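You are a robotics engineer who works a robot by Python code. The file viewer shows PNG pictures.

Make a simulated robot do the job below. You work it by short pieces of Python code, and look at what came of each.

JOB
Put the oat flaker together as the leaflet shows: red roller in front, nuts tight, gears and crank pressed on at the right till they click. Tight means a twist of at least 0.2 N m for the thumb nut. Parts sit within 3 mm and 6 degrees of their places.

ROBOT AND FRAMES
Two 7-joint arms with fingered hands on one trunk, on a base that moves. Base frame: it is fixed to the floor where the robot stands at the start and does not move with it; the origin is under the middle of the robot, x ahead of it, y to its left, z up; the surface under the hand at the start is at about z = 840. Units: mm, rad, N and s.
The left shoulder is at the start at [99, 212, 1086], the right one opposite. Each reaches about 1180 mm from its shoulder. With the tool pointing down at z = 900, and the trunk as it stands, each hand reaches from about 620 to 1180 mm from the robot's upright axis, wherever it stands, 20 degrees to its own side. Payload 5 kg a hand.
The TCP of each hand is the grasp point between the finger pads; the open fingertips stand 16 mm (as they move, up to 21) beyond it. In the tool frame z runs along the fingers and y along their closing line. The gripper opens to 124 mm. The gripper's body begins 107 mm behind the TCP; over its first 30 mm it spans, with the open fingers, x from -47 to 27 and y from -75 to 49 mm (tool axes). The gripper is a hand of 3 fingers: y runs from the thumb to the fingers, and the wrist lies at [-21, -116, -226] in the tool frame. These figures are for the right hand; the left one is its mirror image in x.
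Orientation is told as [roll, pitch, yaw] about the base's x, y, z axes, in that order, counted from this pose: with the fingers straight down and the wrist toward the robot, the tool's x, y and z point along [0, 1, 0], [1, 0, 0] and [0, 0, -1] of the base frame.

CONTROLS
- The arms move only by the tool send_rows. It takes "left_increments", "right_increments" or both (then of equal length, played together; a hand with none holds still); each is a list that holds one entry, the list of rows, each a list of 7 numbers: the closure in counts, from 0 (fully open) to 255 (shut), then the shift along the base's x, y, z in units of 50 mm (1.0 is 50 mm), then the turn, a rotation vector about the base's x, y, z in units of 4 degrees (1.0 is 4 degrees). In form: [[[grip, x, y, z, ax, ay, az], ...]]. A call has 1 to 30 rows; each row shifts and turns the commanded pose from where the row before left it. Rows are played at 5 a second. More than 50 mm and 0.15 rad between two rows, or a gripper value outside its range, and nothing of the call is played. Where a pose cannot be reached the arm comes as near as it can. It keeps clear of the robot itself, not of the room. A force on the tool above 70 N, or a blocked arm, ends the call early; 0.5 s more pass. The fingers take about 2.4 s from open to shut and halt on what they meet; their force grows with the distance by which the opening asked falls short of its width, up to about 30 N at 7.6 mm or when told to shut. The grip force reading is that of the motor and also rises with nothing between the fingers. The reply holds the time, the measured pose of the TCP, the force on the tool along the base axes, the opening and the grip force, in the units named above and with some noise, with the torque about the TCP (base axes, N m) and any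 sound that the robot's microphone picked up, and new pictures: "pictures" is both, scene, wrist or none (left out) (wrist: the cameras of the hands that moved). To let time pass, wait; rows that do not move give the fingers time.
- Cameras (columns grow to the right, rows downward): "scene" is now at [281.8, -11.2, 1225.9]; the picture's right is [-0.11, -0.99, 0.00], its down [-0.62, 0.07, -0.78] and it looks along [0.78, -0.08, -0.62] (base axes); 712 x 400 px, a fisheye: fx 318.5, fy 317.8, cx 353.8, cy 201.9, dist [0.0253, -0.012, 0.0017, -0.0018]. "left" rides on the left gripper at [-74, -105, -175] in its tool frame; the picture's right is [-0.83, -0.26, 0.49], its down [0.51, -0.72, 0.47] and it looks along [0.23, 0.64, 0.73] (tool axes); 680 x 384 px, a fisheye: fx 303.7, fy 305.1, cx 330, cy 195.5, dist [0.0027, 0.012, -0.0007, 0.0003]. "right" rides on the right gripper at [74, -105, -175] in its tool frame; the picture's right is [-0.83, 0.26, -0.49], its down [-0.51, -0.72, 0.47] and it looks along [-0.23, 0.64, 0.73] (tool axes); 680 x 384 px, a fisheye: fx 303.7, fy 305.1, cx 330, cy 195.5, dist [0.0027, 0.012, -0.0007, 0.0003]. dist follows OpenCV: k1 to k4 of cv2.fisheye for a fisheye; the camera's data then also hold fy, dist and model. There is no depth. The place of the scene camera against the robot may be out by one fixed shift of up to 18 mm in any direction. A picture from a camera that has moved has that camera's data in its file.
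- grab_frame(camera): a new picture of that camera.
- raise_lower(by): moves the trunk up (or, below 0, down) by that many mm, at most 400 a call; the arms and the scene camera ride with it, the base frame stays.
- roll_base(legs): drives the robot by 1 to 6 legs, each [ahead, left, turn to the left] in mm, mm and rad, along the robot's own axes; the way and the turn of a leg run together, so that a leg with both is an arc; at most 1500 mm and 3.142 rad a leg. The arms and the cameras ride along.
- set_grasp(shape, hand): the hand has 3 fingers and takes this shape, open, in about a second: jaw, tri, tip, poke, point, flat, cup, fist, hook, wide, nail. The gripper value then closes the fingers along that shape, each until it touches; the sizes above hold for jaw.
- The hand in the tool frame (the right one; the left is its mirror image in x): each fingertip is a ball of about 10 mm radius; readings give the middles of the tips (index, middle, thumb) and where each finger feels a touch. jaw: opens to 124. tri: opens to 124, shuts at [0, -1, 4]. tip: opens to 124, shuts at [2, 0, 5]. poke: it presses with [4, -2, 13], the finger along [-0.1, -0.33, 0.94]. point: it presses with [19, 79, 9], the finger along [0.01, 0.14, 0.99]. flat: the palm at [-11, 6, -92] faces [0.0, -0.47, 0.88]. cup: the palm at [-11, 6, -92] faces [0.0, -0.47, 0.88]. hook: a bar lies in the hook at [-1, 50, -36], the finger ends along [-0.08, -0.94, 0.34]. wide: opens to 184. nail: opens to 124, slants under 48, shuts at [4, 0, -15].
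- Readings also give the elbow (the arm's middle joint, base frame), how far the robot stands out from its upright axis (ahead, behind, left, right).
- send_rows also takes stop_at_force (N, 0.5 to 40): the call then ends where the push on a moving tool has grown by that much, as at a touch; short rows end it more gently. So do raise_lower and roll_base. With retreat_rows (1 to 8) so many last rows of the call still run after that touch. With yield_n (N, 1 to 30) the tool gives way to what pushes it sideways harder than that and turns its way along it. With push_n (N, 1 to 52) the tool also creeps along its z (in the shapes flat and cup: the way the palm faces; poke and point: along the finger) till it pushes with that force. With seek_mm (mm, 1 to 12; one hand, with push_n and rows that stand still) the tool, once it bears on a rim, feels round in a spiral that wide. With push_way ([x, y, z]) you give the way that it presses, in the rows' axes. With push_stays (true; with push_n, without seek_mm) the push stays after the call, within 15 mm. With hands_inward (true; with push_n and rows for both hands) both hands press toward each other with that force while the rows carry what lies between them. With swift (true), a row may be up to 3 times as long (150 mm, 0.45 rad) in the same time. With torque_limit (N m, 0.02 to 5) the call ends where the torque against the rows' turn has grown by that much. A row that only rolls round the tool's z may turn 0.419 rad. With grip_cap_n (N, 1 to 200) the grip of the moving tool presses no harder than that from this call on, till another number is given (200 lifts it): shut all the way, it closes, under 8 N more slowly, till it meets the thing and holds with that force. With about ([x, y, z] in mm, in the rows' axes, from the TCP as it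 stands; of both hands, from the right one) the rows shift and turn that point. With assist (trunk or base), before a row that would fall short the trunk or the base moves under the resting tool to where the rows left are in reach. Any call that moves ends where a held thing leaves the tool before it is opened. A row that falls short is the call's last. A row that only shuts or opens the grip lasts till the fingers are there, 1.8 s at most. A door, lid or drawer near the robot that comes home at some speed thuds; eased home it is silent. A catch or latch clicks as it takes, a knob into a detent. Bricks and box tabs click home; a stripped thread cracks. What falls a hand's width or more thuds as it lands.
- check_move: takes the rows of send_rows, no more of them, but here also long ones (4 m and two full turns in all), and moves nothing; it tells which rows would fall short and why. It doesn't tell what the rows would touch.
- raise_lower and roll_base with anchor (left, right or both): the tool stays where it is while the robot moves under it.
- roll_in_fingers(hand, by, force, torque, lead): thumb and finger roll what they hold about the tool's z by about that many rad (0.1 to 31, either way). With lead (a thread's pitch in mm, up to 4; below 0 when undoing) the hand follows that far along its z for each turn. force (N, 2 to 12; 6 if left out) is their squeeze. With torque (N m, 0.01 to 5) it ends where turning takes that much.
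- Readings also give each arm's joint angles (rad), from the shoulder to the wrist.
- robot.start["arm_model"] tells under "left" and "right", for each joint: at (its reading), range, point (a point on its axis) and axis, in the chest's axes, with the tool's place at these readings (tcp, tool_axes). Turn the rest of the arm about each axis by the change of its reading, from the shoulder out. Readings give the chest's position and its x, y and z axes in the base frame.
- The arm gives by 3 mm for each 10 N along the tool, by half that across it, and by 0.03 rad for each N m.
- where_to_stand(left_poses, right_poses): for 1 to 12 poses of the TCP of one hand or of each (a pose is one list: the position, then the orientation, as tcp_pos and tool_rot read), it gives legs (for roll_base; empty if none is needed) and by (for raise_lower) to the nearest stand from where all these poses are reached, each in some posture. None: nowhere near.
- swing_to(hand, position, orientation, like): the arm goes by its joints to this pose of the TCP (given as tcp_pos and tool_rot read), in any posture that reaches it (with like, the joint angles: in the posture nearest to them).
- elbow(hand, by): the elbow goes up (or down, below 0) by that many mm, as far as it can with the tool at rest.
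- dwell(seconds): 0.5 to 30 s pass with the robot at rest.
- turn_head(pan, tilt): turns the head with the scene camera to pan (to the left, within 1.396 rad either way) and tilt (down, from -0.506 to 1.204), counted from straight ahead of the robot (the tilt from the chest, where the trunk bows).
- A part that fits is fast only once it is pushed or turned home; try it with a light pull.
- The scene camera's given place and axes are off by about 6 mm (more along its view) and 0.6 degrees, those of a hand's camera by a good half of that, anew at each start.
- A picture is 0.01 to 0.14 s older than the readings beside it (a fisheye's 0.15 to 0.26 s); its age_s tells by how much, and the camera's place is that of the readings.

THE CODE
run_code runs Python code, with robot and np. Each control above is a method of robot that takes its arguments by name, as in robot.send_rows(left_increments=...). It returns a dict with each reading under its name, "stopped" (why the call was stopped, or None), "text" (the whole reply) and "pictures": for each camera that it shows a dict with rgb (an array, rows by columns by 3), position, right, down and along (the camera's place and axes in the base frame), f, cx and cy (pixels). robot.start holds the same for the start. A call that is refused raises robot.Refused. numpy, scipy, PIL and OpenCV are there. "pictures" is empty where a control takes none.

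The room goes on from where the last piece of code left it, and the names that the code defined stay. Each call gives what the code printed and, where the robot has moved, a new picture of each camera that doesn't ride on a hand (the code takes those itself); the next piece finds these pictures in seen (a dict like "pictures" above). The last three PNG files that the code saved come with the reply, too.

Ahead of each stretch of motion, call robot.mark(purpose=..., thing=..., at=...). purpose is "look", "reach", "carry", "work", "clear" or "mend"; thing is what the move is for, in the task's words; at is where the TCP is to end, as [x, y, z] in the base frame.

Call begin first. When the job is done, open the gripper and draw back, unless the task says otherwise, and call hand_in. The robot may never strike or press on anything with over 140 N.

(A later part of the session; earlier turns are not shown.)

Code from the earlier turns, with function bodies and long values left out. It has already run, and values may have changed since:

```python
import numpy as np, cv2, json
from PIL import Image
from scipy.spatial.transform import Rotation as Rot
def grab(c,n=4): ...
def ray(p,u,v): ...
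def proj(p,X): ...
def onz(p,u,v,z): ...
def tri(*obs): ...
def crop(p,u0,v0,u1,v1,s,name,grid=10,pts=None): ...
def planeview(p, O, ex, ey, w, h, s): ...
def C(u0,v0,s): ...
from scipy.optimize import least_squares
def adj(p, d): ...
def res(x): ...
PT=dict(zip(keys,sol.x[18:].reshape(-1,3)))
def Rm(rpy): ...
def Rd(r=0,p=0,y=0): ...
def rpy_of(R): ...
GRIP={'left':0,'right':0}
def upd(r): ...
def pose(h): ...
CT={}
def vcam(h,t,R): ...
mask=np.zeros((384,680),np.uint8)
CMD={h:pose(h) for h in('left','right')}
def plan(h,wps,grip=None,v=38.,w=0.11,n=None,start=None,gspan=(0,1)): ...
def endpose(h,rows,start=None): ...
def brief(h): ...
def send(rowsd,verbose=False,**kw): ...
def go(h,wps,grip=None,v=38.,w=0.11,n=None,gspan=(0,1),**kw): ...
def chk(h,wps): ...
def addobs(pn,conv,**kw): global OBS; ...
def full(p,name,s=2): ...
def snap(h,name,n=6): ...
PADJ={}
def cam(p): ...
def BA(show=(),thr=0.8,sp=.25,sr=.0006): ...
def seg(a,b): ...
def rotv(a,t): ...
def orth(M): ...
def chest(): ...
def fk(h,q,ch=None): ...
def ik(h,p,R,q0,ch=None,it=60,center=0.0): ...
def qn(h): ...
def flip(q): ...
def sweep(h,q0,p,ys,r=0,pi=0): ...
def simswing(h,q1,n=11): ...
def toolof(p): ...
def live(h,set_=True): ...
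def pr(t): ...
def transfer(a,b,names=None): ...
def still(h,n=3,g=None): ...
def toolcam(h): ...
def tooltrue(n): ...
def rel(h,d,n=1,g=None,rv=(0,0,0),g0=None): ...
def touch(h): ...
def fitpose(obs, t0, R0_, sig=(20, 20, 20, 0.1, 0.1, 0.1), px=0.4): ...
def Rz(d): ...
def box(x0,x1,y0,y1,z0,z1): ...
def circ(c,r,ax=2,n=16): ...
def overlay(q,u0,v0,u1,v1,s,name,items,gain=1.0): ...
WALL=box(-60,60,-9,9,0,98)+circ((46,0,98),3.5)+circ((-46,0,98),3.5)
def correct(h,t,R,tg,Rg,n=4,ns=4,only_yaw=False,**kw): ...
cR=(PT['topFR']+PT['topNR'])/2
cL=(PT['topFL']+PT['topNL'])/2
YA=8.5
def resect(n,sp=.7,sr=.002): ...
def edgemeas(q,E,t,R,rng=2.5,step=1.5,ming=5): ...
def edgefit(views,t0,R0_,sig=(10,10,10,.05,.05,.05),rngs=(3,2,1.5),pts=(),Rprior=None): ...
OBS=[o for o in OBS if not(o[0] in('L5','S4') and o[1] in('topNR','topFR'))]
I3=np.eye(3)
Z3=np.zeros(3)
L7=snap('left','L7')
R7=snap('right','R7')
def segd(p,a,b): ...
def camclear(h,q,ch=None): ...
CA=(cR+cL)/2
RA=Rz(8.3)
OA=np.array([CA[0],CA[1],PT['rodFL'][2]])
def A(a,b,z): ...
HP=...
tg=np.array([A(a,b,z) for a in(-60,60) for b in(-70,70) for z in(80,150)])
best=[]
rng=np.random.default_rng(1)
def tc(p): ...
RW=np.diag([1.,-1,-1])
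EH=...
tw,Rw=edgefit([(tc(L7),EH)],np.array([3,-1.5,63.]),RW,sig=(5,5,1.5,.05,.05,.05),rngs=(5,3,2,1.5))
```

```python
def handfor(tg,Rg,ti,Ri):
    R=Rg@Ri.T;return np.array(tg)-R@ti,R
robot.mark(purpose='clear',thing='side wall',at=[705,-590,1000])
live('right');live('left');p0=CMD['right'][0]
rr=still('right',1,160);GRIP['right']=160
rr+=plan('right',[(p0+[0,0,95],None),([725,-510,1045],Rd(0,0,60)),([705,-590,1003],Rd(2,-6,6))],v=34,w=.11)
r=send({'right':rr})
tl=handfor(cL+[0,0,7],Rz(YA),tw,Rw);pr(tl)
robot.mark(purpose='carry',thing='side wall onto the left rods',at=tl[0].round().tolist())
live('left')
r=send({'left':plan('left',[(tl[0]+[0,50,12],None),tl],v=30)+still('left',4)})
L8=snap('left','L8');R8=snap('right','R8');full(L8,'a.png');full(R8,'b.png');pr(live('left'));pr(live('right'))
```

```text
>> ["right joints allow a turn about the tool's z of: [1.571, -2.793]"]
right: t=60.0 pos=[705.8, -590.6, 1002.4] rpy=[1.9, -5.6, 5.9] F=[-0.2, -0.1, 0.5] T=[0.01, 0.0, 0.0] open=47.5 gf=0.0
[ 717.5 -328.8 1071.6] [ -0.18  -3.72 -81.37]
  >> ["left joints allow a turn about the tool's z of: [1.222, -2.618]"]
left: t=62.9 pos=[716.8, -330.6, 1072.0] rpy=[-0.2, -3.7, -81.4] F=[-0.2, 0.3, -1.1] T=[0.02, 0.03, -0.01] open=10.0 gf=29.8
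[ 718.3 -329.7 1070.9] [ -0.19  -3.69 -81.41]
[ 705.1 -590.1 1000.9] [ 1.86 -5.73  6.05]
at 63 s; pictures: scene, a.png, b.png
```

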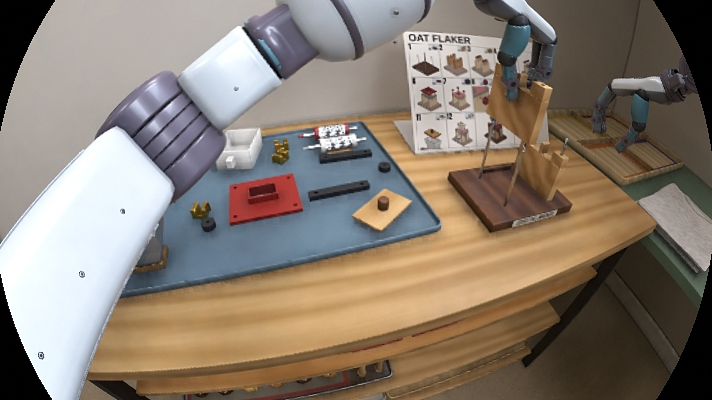

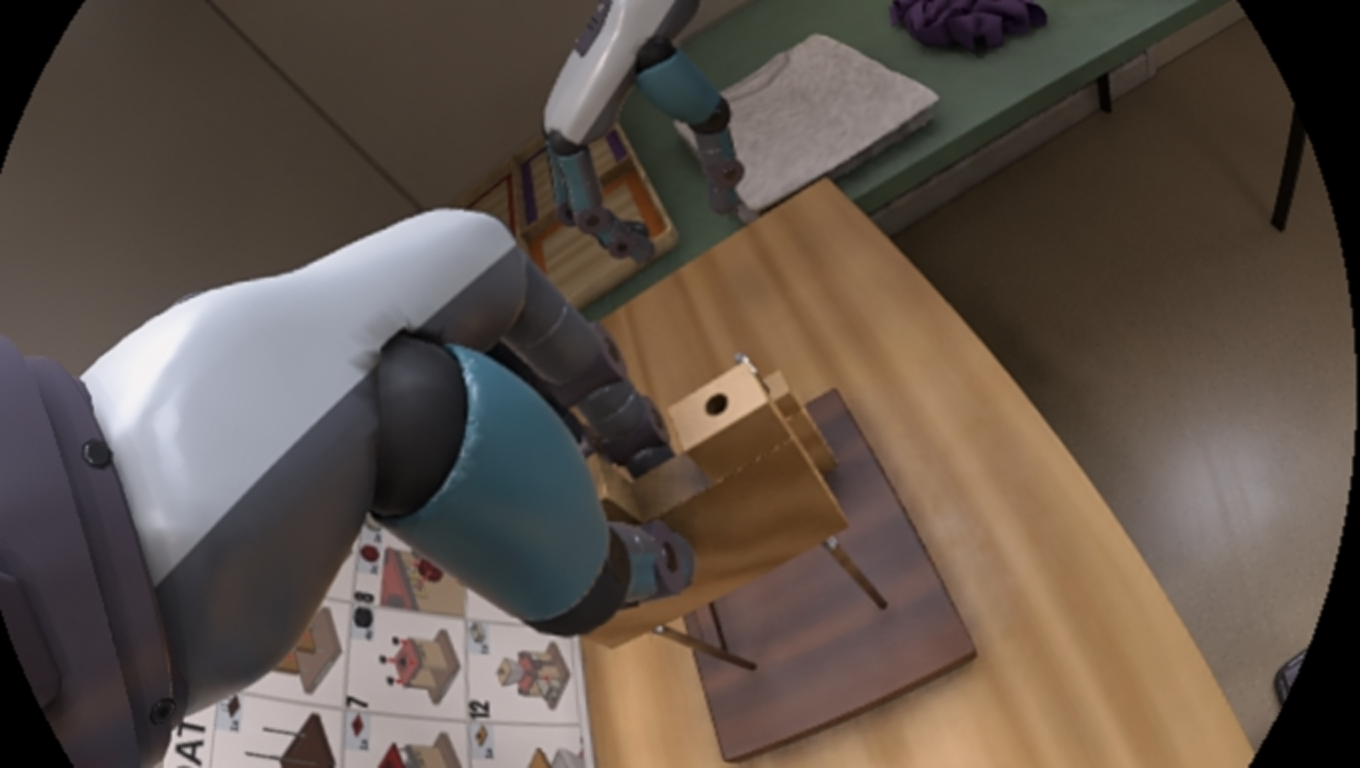

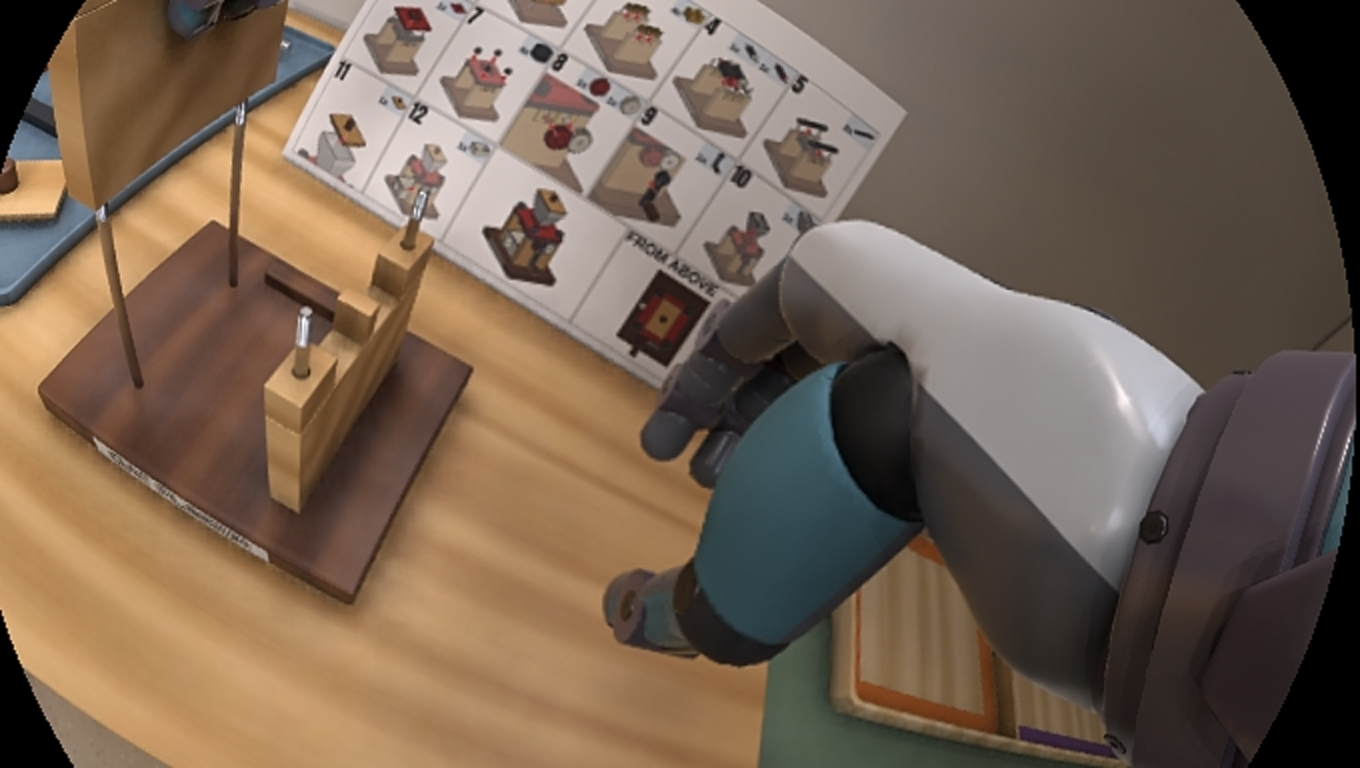

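```python
for k in('baseFL','baseFR','baseNL','baseNR','topFL','topFR','topNL','topNR','stFL','stFR'):print(k,(RA.T@(PT[k]-OA)).round(1))
crop(R8,0,0,250,310,4,'a.png');crop(L8,280,165,500,384,5,'b.png')
```

```text
baseFL [ 8.240e+01  1.091e+02 -1.000e-01]
baseFR [ 8.340e+01 -1.079e+02 -1.000e-01]
baseNL [-8.440e+01  1.092e+02 -1.000e-01]
baseNR [-8.360e+01 -1.077e+02 -1.000e-01]
topFL [ 46.   56.2 136.1]
topFR [ 46.  -55.8 136. ]
topNL [-46.   55.8 136.1]
topNR [-46.  -56.2 136. ]
stFL [69.3 39.6 11.8]
stFR [ 69.6 -38.9  11.8]
at 63 s; pictures: a.png, b.png
```

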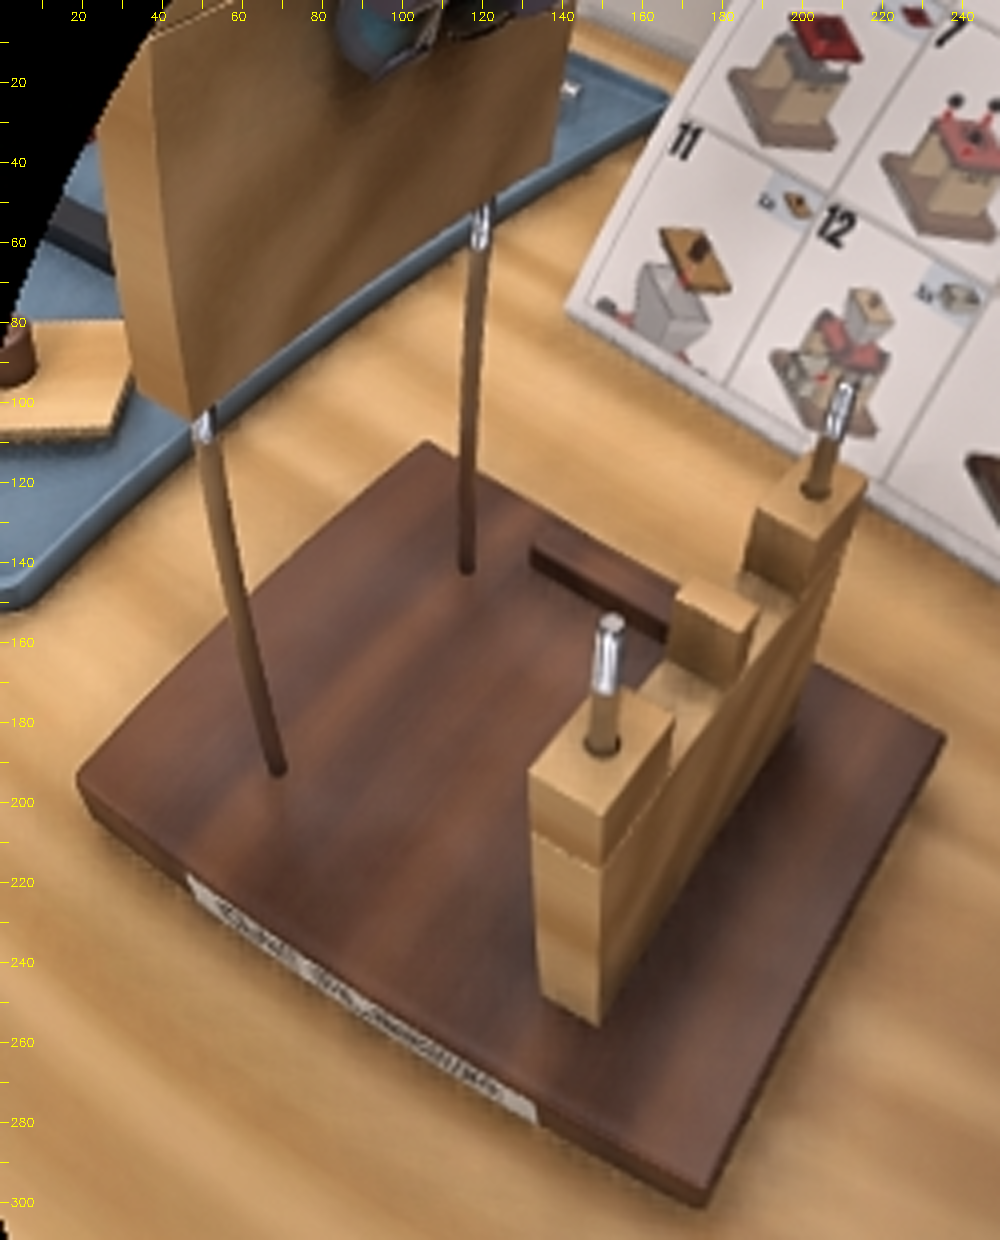

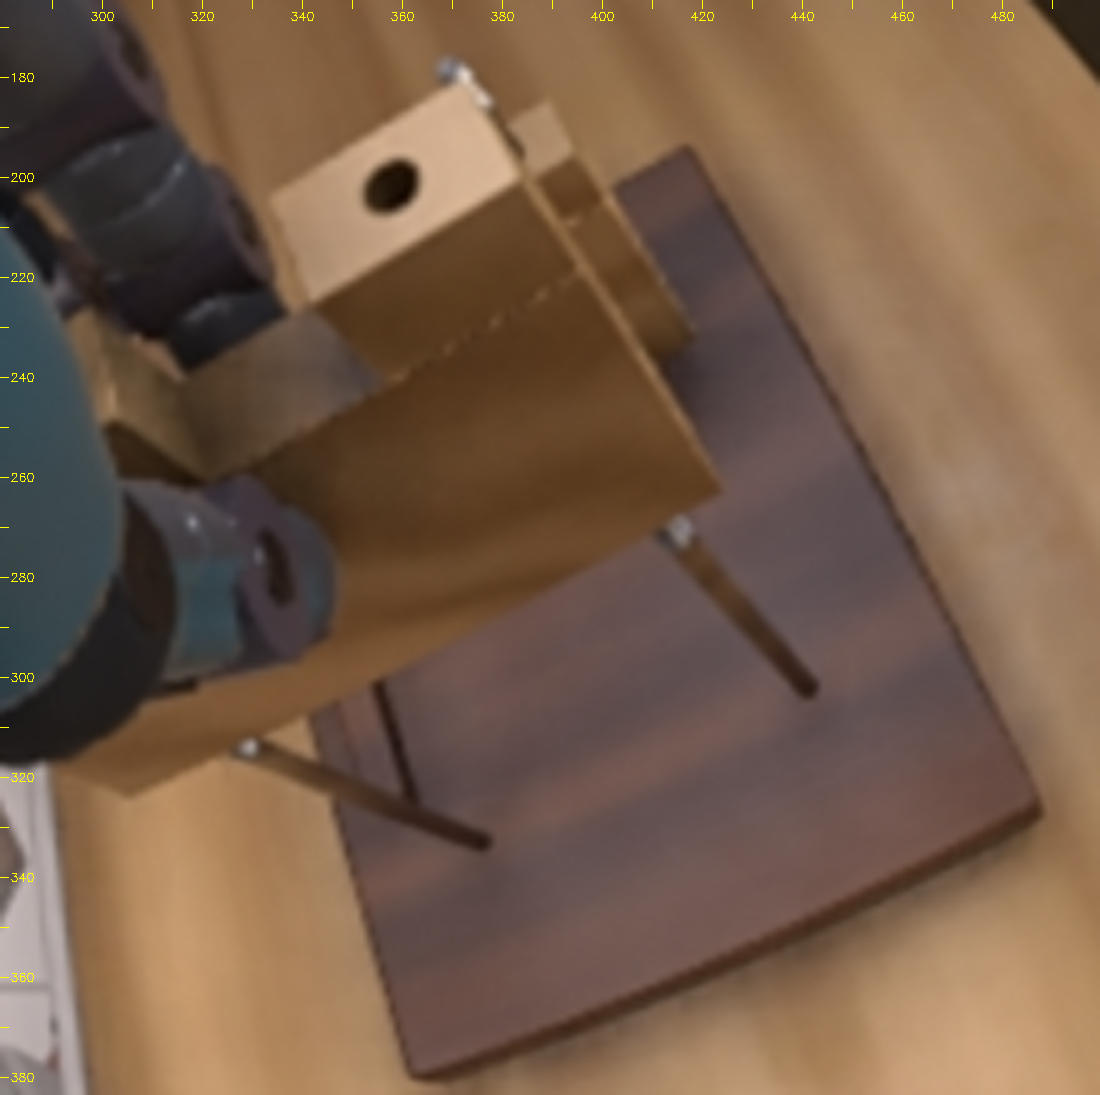

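```python
def sil(q,p0,p1,r,t,R):
    # silhouette lines of a cylinder given in model coordinates
    c=R.T@(q['position']-t);p0=np.array(p0,float);p1=np.array(p1,float);n=np.cross(p1-p0,c-p0);n/=np.linalg.norm(n)
    return [(p0+s*r*n,p1+s*r*n) for s in(-1,1)]
def toA(q,t,R):
    # camera expressed in the frame (t,R)
    p=dict(q);p['position']=R.T@(q['position']-t)
    for k in('right','down','along'):p[k]=R.T@q[k]
    return p
BA_,BB_=83.7,108.7
def rods(q,spec,t=None,R=None):
    E=[]
    for (a,b,z0,z1) in spec:E+=sil(q,(a,b,z0),(a,b,z1),2.5,OA if t is None else t,RA if R is None else R)
    return E
def register(p,E,rs=(),sig=(3,3,2,.004,.004,.006),rngs=(3,2,1.5),pts=()):
    q=cam(p);t,R=edgefit([(q,list(E)+rods(q,rs))],OA,RA,sig=sig,rngs=rngs,pts=[(q,m,uv) for m,uv in pts]);return toA(q,t,R)
eL=((-80,BB_,0),(80,BB_,0));eR=((-80,-BB_,0),(80,-BB_,0));eN=((-BA_,-105,0),(-BA_,105,0));eF=((BA_,-105,0),(BA_,105,0))
def part(e,s0,s1):a,b=np.array(e[0],float),np.array(e[1],float);return(a+(b-a)*s0,a+(b-a)*s1)
qR=register(R8,[eL,eR,eN,part(eF,0,.25),part(eF,.7,1)],[(-46,56,3,118),(46,56,3,118),(-46,-56,103,118),(46,-56,103,118)],pts=[((-46,-56,136),C(0,0,4)(612,622))])
qL=register(L8,[eL,eN,part(eR,0,.15),part(eF,.6,1)],[(-46,56,3,118),(46,56,3,118)],pts=[((-46,-56,136),C(280,165,5)(449,68))])
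ER=[((-60,9,2),(-60,9,55)),((-60,-9,2),(-60,-9,70)),((-60,-8,0),(-60,8,0)),((-40,-9,0),(35,-9,0)),((60,-9,2),(60,-9,45))]
t,R=edgefit([(qL,EH),(qR,ER)],np.array([0,56,143.]),I3,rngs=(5,3,2,1.5))
for v in([(qL,EH)],[(qR,ER)]):edgefit(v,t,R,sig=(10,10,1,.05,.05,.05))
BASE=box(-BA_,BA_,-BB_,BB_,-18,0)+[((a,b,0),(a,b,136)) for a in(-46,46) for b in(-56,56)]
overlay(qR,0,0,250,310,4,'a.png',[(WALL,t,R,(0,255,0)),(BASE,Z3,I3,(255,0,0)),(WALL,np.array([0,-56,0]),I3,(0,255,255))]);overlay(qL,280,165,500,384,5,'b.png',[(WALL,t,R,(0,255,0)),(BASE,Z3,I3,(255,0,0))])
```

```text
efit t [ 727.  -381.3  864.4] eul [ 0.28 -0.01  8.36] sd [0.14 0.13 0.31] [0.12 0.1  0.05] n 487 med 0.27
efit t [ 727.4 -380.7  872.9] eul [0.92 1.32 8.19] sd [0.09 0.14 0.41] [0.25 0.19 0.06] n 356 med 0.174
efit t [  0.2  53.4 141.5] eul [-0.56 -1.45  3.03] sd [0.15 0.2  0.17] [0.26 0.2  0.09] n 252 med 0.156
efit t [ -1.7  54.2 141.4] eul [-0.11 -1.13  2.93] sd [0.37 0.68 1.  ] [0.55 0.24 0.72] n 91 med 0.306
efit t [  0.8  54.1 140.6] eul [-0.89 -1.14  2.77] sd [0.64 0.77 0.7 ] [0.53 0.32 0.2 ] n 181 med 0.09
at 63 s; pictures: a.png, b.png
```

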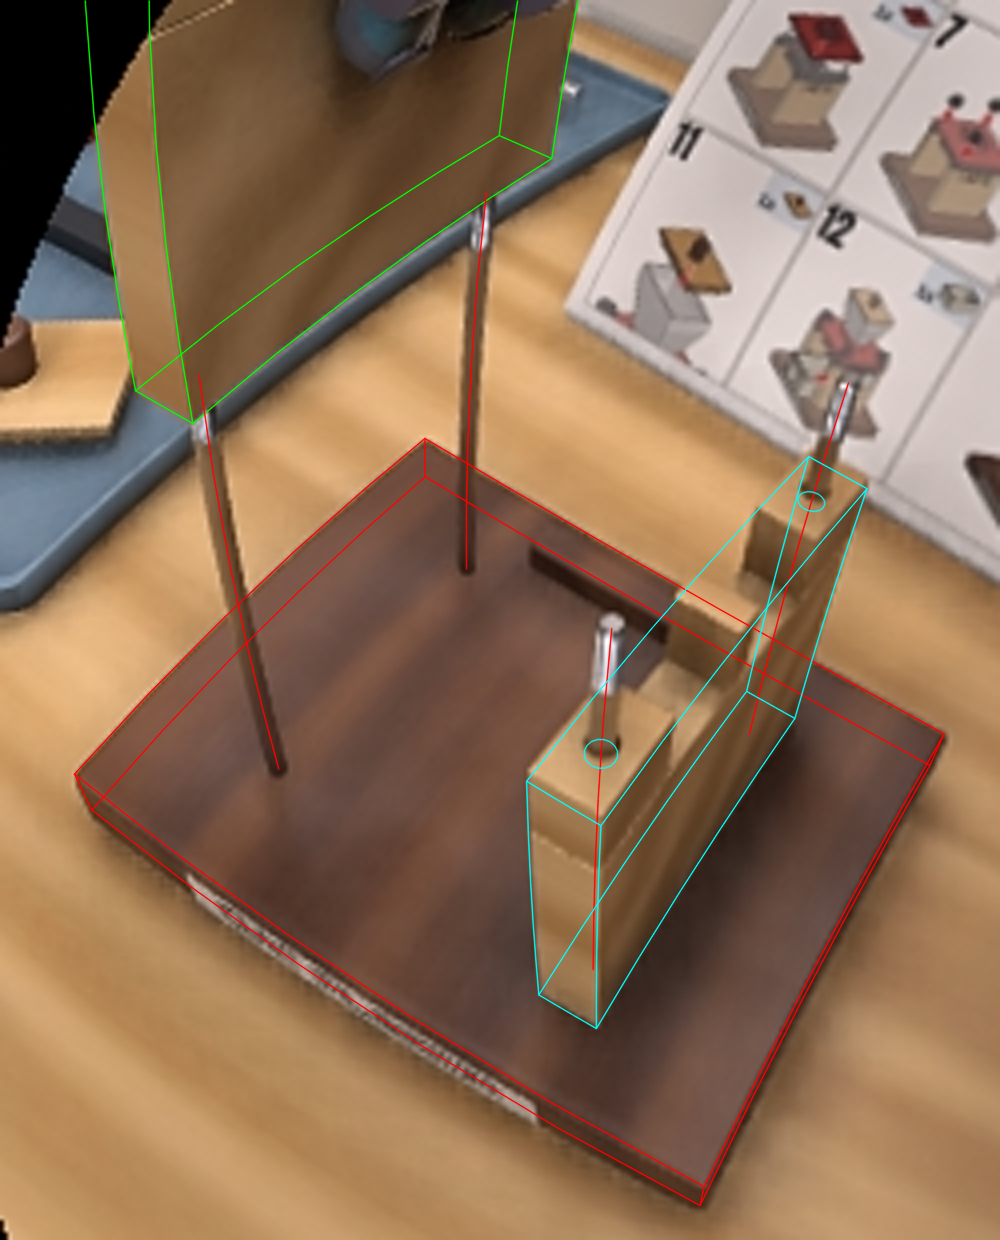

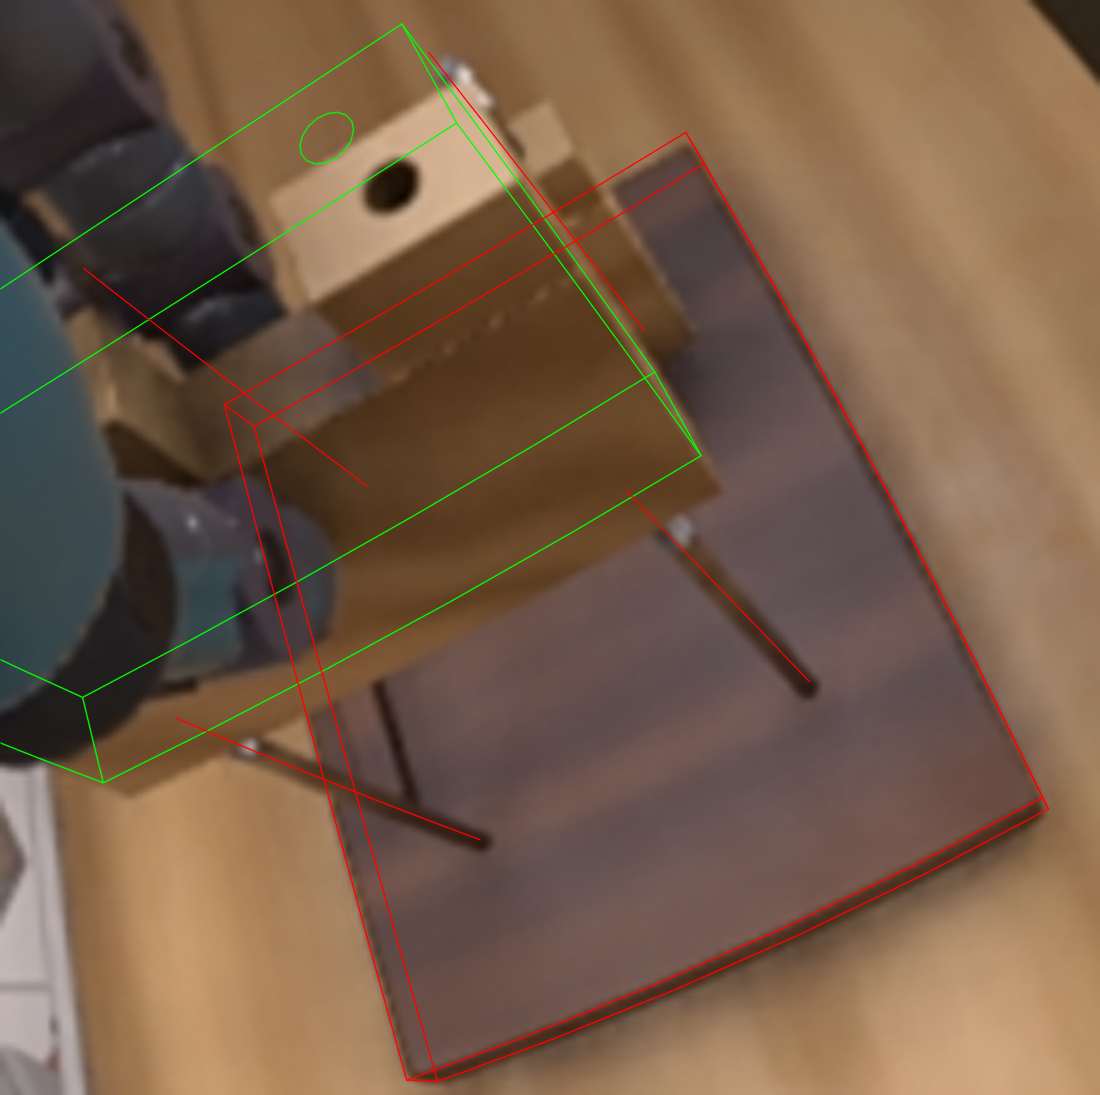

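```python
def edgefit(views,t0,R0_,sig=(10,10,10,.05,.05,.05),rngs=(3,2,1.5),pts=(),Rprior=None,tprior=None,quiet=False):
    t,R=np.array(t0,float),R0_;sig=np.array(sig,float);Rp=R0_ if Rprior is None else Rprior;tp=np.array(t0 if tprior is None else tprior,float)
    def mk(x):return tp+x[:3]*sig[:3],Rot.from_rotvec(x[3:]*sig[3:]).as_matrix()@Rp
    x=np.r_[(t-tp)/sig[:3],Rot.from_matrix(R@Rp.T).as_rotvec()/sig[3:]]
    for rg in ([None] if len(pts)>=3 else [])+list(rngs):
        ms=[]
        for q,E in (views if rg else []):
            o=edgemeas(q,E,t,R,rg)
            if o:ms.append((q,*[np.array(z) for z in zip(*o)]))
        def f(x):
            t2,R2=mk(x)
            r=[((proj(q,t2+m@R2.T)-u)*n).sum(1)*w/1.0 for q,m,u,n,w in ms]
            r+=[(proj(q,t2+R2@np.array(m,float))-uv)/.3 for q,m,uv in pts]
            r=np.concatenate(r);c=max(.5,(rg or 6)/3)
            return np.r_[np.sign(r)*c*np.sqrt(np.log1p((r/c)**2)),x]
        s=least_squares(f,x);x=s.x;t,R=mk(x)
    sd=np.sqrt(np.diag(np.linalg.inv(s.jac.T@s.jac)))*sig
    if not quiet:print('efit t',t.round(1),'eul',Rot.from_matrix(R).as_euler('xyz',degrees=True).round(2),'sd',sd[:3].round(2),np.degrees(sd[3:]).round(2),'n',len(s.fun),'med',np.median(np.abs(s.fun)).round(2))
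    return t,R
addobs('R8',C(0,0,4),topNR=(612,622),topFR=(848,386),rodNL=(278,769),rodFL=(466,569),baseFL=(427,438),baseFR=(947,737),baseNL=(76,775),lfBL=(565,311))
addobs('L8',C(280,165,5),topNR=(449,68),rodNL=(808,689),rodFL=(484,843),baseNR=(690,144),baseNL=(1037,798),baseFL=(410,1074))
OBS=[o for o in OBS if o[0] not in('L5','L6','S4','S5')]
BA(show=('top','base','rod'),thr=1.0,sp=.7,sr=.002)
print({p:(PADJ[p][:3].round(1).tolist(),PADJ[p][3:].round(4).tolist()) for p in('R8','L8','L4')})
cR=(PT['topFR']+PT['topNR'])/2;cL=(PT['topFL']+PT['topNL'])/2;CA=(cR+cL)/2
d=PT['topFL']+PT['topFR']-PT['topNL']-PT['topNR'];e=cL-cR;YA=(np.degrees(np.arctan2(d[1],d[0]))+np.degrees(np.arctan2(e[1],e[0]))-90)/2
RA=Rz(YA);OA=np.array([CA[0],CA[1],PT['rodFL'][2]]);print(OA,YA,CA[2]-OA[2])
qR=toA(cam('R8'),OA,RA);qL=toA(cam('L8'),OA,RA)
t,R=edgefit([(qL,EH),(qR,ER)],np.array([0,55,142.]),Rz(2),rngs=(5,3,2,1.5))
for v in([(qL,EH)],[(qR,ER)]):edgefit(v,t,R,sig=(10,10,1,.05,.05,.05))
overlay(qR,0,0,250,310,4,'a.png',[(WALL,t,R,(0,255,0)),(BASE,Z3,I3,(255,0,0)),(WALL,np.array([0,-56,0]),I3,(0,255,255))]);overlay(qL,280,165,500,384,5,'b.png',[(WALL,t,R,(0,255,0)),(BASE,Z3,I3,(255,0,0))])
```

```text
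left [0.8 0.9 1.8] [0.0001 0.0007 0.0002] sd [1.  1.  1.4]
right [ 2.  -0.5 -3.5] [ 0.0013  0.0012 -0.0014] sd [0.9 1.1 1.3]
scene [-2.3  4.   3.3] [-0.0094 -0.001   0.0043] sd [0.9 1.5 1.3]
res R0 baseNR [-0.6  1.1]
res R3 coNL [1.  1.3]
res R3 w1e [1.2 0.3]
res R4 hoNR [-1.2  1.5]
res R4 rgtop [ 2.1 -0.4]
res L2 w2c4 [1.8 1.4]
res S3 topNL [-0.7  1.2]
res R8 topFR [ 0.  -1.8]
cost 284.1 273
baseFL [ 795.7 -262.7  865.6] [0.7 0.8 1.8]
baseFR [ 826.6 -477.2  865.5] [0.9 0.8 1.8]
baseNL [ 629.6 -286.8  865.5] [0.7 0.7 1.8]
baseNR [ 661.1 -500.9  865.6] [0.8 0.8 1.8]
rodFL [ 765.9 -319.8  865.6] [0.7 0.7 1.8]
rodFR [ 782.1 -430.8  865.6] [0.8 0.8 1.8]
rodNL [ 674.9 -333.5  865.7] [0.7 0.7 1.8]
rodNR [ 691.  -444.2  865.6] [0.8 0.7 1.8]
topFL [ 766.  -319.8 1001.9] [0.7 0.7 1.7]
topFR [ 782.  -430.7 1001.7] [0.8 0.8 1.7]
topNL [ 674.9 -333.4 1001.8] [0.7 0.7 1.7]
topNR [ 691.1 -444.2 1001.8] [0.8 0.7 1.7]
{'R8': ([0.4, -0.4, -0.0], [0.0016, 0.0015, 0.0002]), 'L8': ([0.3, -0.0, -0.1], [-0.0007, -0.0001, -0.001]), 'L4': ([-0.1, 0.3, 0.4], [0.0004, -0.0, 0.0003])}
[ 728.49379651 -382.04678903  865.62267503] 8.360361910013161 136.1630358174474
efit t [  0.7  54.5 139.8] eul [ 0.11 -1.    2.38] sd [0.16 0.13 0.16] [0.16 0.15 0.13] n 383 med 0.19
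efit t [  0.   54.7 140.1] eul [ 0.17 -0.48  1.82] sd [0.4  0.38 0.75] [0.21 0.27 0.26] n 208 med 0.11
efit t [  0.9  54.3 139.9] eul [-0.44 -1.46  2.6 ] sd [0.71 0.85 0.74] [0.75 0.46 0.25] n 181 med 0.09
at 63 s; pictures: a.png, b.png
```

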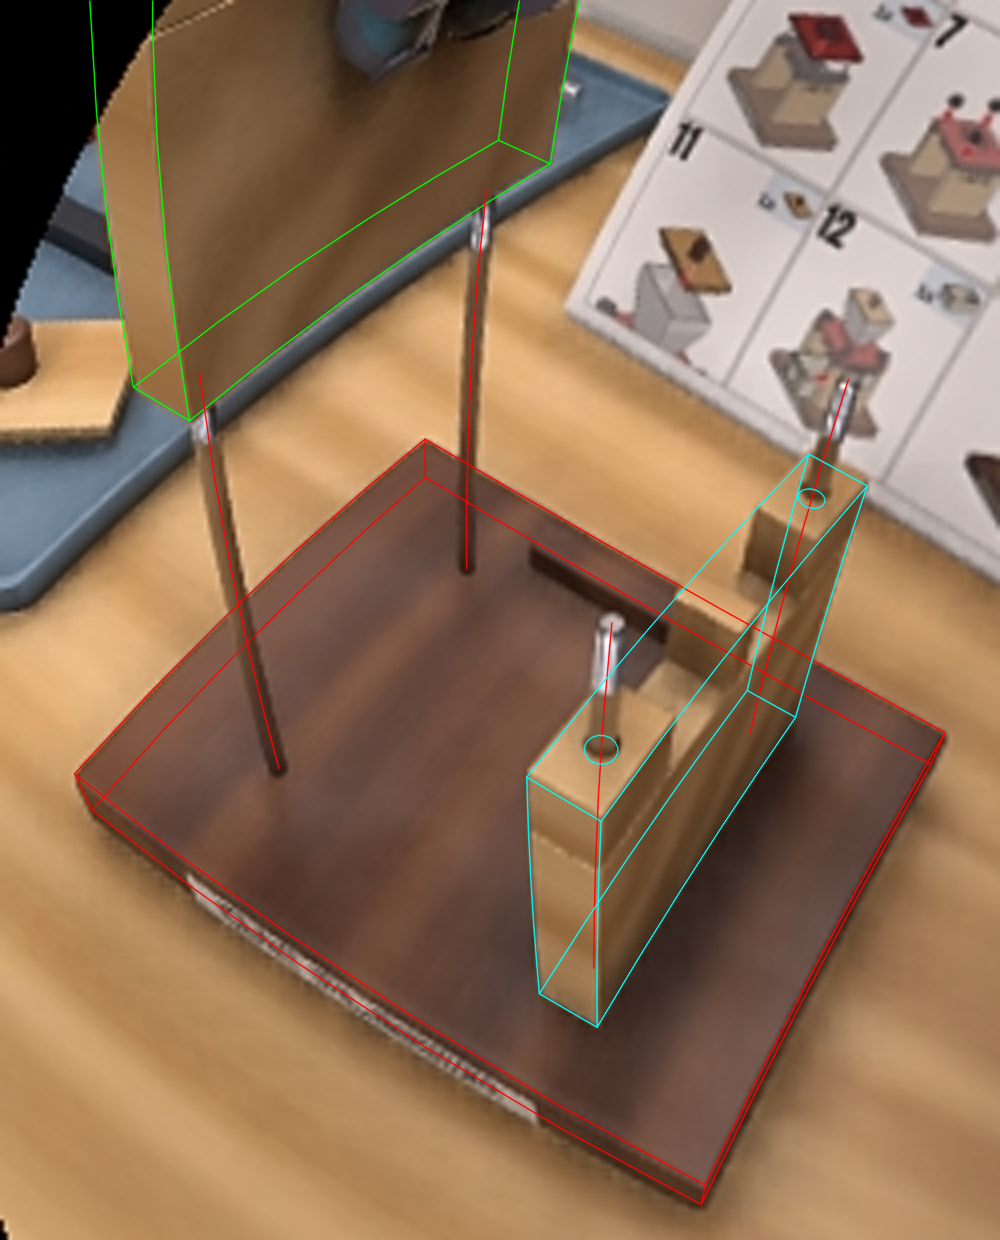

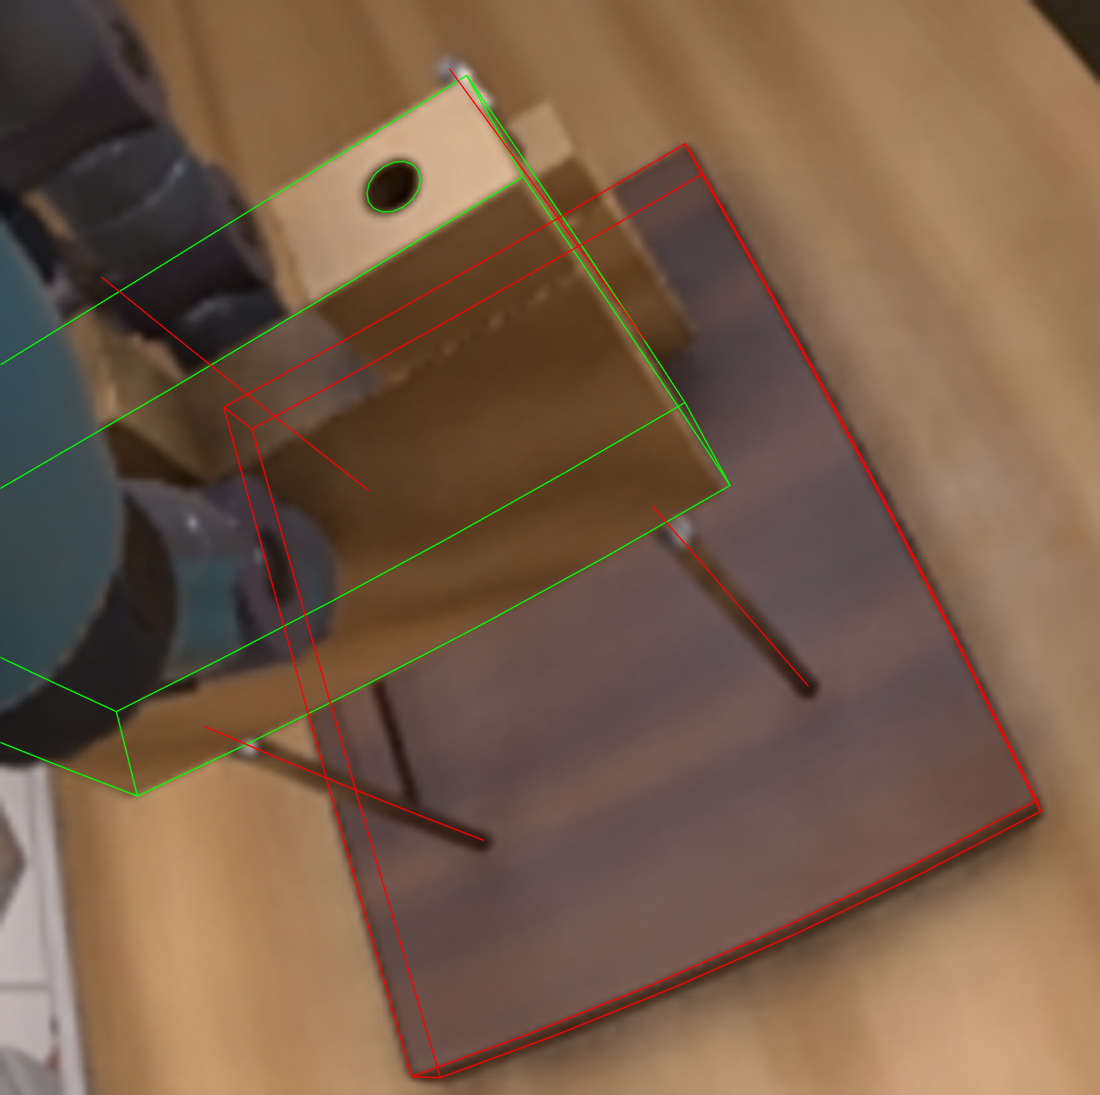

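```python
def correctA(h,t,R,tg,Rg=I3,**kw):return correct(h,OA+RA@np.array(t),RA@R,OA+RA@np.array(tg,float),RA@Rg,**kw)
r=correctA('left',t+[.4,0,0],R,[0,56,138.5],n=3,ns=1)
pr(live('left'))
robot.mark(purpose='work',thing='side wall down the left rods',at=[717,-328,930])
r=send({'left':rel('left',[0,0,-12],6)},stop_at_force=3)
pr(live('left'))
```

```text
move [-0.2  1.8 -1.2] [-0.28  0.97 -2.38]
DEV left [-2.5 -0.5  0.6] 0.005
  >> ["left joints allow a turn about the tool's z of: [1.222, -2.618]"]
left: t=63.8 pos=[715.5, -328.4, 1070.2] rpy=[-1.2, -3.9, -83.4] F=[-0.7, -0.5, -2.0] T=[0.01, 0.0, -0.02] open=10.0 gf=29.8
[ 716.6 -328.3 1069.5] [ -1.19  -3.87 -83.48]
  >> ["left joints allow a turn about the tool's z of: [1.396, -2.618]"]
left: t=65.4 pos=[715.6, -327.2, 1057.8] rpy=[-1.3, -3.8, -83.5] F=[0.5, 0.9, -0.4] T=[-0.02, 0.03, -0.01] open=10.5 gf=29.8
[ 716.3 -328.1 1058.8] [ -1.19  -3.88 -83.3 ]
at 65 s; pictures: scene
```

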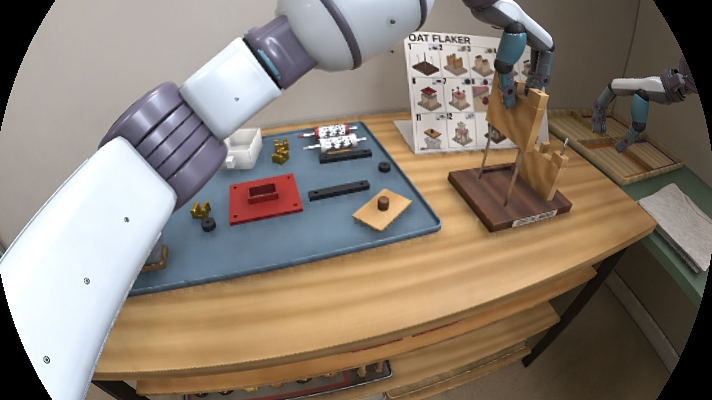

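```python
R9=snap('right','R9');PADJ['R9']=PADJ['R8'];qR=toA(cam('R9'),OA,RA)
t,R=edgefit([(qR,ER)],np.array([0,56,128.]),I3,sig=(5,5,2,.03,.03,.03),rngs=(4,2,1.5))
overlay(qR,0,0,250,200,4,'a.png',[(WALL,t,R,(0,255,0)),(BASE,Z3,I3,(255,0,0))])
if np.hypot(t[0],t[1]-56)<2 and np.abs(Rot.from_matrix(R).as_rotvec(degrees=True)).max()<2.2:
    r=send({'left':rel('left',[0,0,-117],12)+rel('left',[0,0,-14],5)},stop_at_force=8);pr(live('left'))
```

```text
efit t [ -1.4  56.1 127.1] eul [-0.51 -0.84  0.27] sd [0.82 1.03 0.98] [0.81 0.49 0.3 ] n 174 med 0.08
  >> ["left joints allow a turn about the tool's z of: [1.396, -2.793]", "stopped in row 9 (left hand): the force on the tool changed by as much as was asked; the commanded pose now lies on the row's line, as far along as the tool got"]
STOPPED stopped in row 9 (left hand): the force on the tool changed by as much as was asked; the commanded pose now lies on the row's line, as far along as the tool got
left: t=69.3 pos=[717.2, -328.7, 984.0] rpy=[-1.2, -3.8, -83.3] F=[3.2, -3.3, 0.0] T=[0.02, 0.02, 0.09] open=10.5 gf=30.0
[ 719.3 -328.   984.4] [ -1.26  -3.92 -83.24]
at 69 s; pictures: scene, a.png
```

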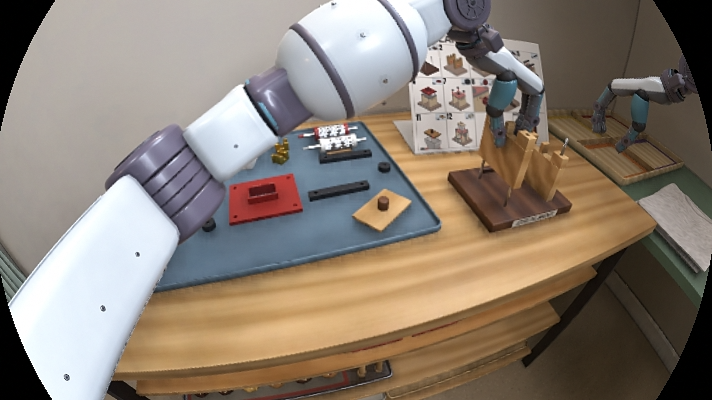

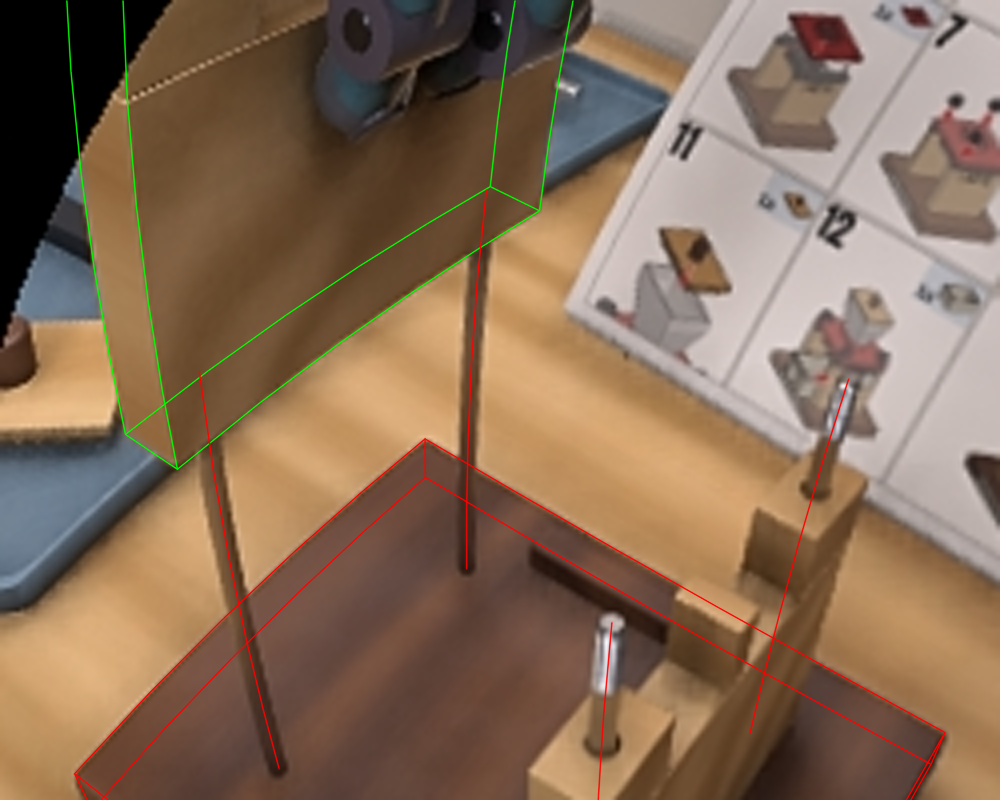

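```python
r=send({'left':rel('left',[1.0,-1.0,-4],1)+rel('left',[0,0,-42],6)+rel('left',[0,0,-12],4)},stop_at_force=9);pr(live('left'))
R10=snap('right','R10');PADJ['R10']=PADJ['R8'];qR=toA(cam('R10'),OA,RA)
overlay(qR,0,0,250,310,4,'a.png',[(WALL,np.array([0,56,0]),I3,(0,255,0)),(BASE,Z3,I3,(255,0,0))])
```

```text
>> ["left joints allow a turn about the tool's z of: [1.396, -2.793]", "stopped in row 11 (left hand): the force on the tool changed by as much as was asked; the commanded pose now lies on the row's line, as far along as the tool got"]
STOPPED stopped in row 11 (left hand): the force on the tool changed by as much as was asked; the commanded pose now lies on the row's line, as far along as the tool got
left: t=72.8 pos=[717.0, -328.6, 932.7] rpy=[-1.3, -4.0, -83.5] F=[1.7, -1.0, 1.7] T=[0.01, 0.01, 0.06] open=10.6 gf=30.0
[ 718.1 -330.   933.1] [ -1.34  -4.04 -83.48]
at 73 s; pictures: scene, a.png
```

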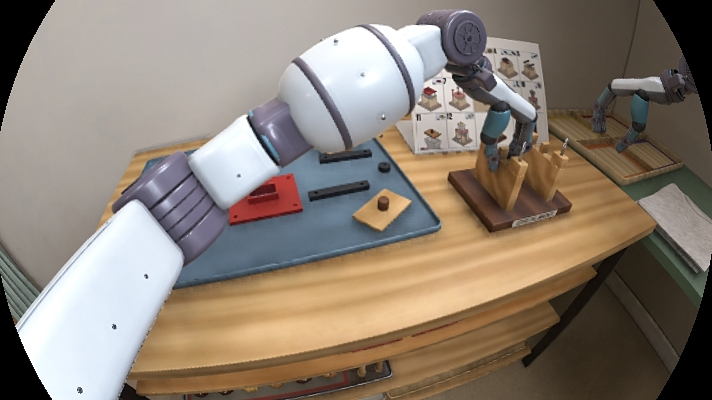

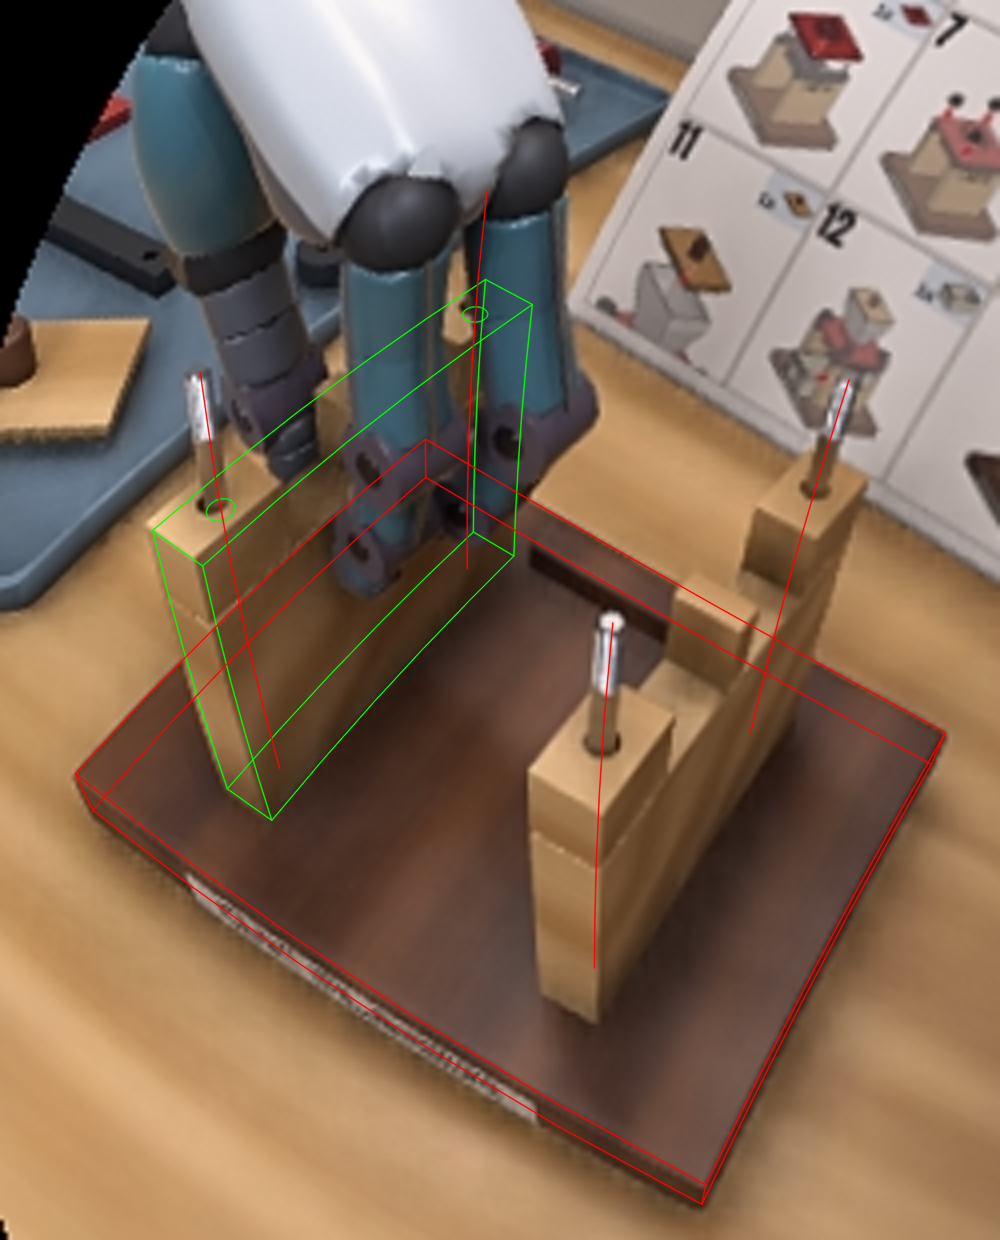

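```python
def montage(items,name,sz=400):
    ims=[]
    for n,X,half in items:
        q=cam(n) if isinstance(n,str) else n;u,v=proj(q,X);u0,v0=int(round(u))-half,int(round(v))-half
        im=cv2.copyMakeBorder(q['rgb'],60,60,60,60,0)[v0+60:v0+60+2*half,u0+60:u0+60+2*half];s=sz/(2*half)
        im=cv2.resize(im,(sz,sz),interpolation=cv2.INTER_CUBIC);im=np.clip(255*(im/255.)**.75,0,255).astype(np.uint8).copy()
        cv2.putText(im,f'{n if isinstance(n,str) else ""} {u0},{v0} s{s:g}',(4,14),0,.5,(255,255,0),1);ims.append(im)
    while len(ims)%3:ims.append(np.zeros_like(ims[0]))
    Image.fromarray(np.vstack([np.hstack(ims[i:i+3]) for i in range(0,len(ims),3)])).save(name)
Bp=[tri((cam('L2'),396,334),(cam('R3'),248.5,76.5))[0],tri((cam('L0'),415.5,218),(cam('R4'),256,113))[0],tri((cam('L1b'),640,230),(cam('R2'),29,66))[0],tri((cam('L1b'),614,187),(cam('R2'),49,50))[0]]
print(np.round(Bp,1))
montage([('L2',Bp[0],40),('L1b',Bp[0],25),('R3',Bp[0],20),('R4',Bp[1],25),('R3',Bp[1],25),('L0',Bp[1],20)],'a.png')
montage([('L1b',Bp[2],25),('R2',Bp[2],20),('L0',Bp[2],20),('L2',Bp[3],25),('R2',Bp[3],20),('L1b',Bp[3],25)],'b.png')
```

```text
[[892.8 350.  857.9]
 [737.  235.  859. ]
 [908.9  91.1 858.8]
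 [965.   93.6 859.4]]
at 73 s; pictures: a.png, b.png
```

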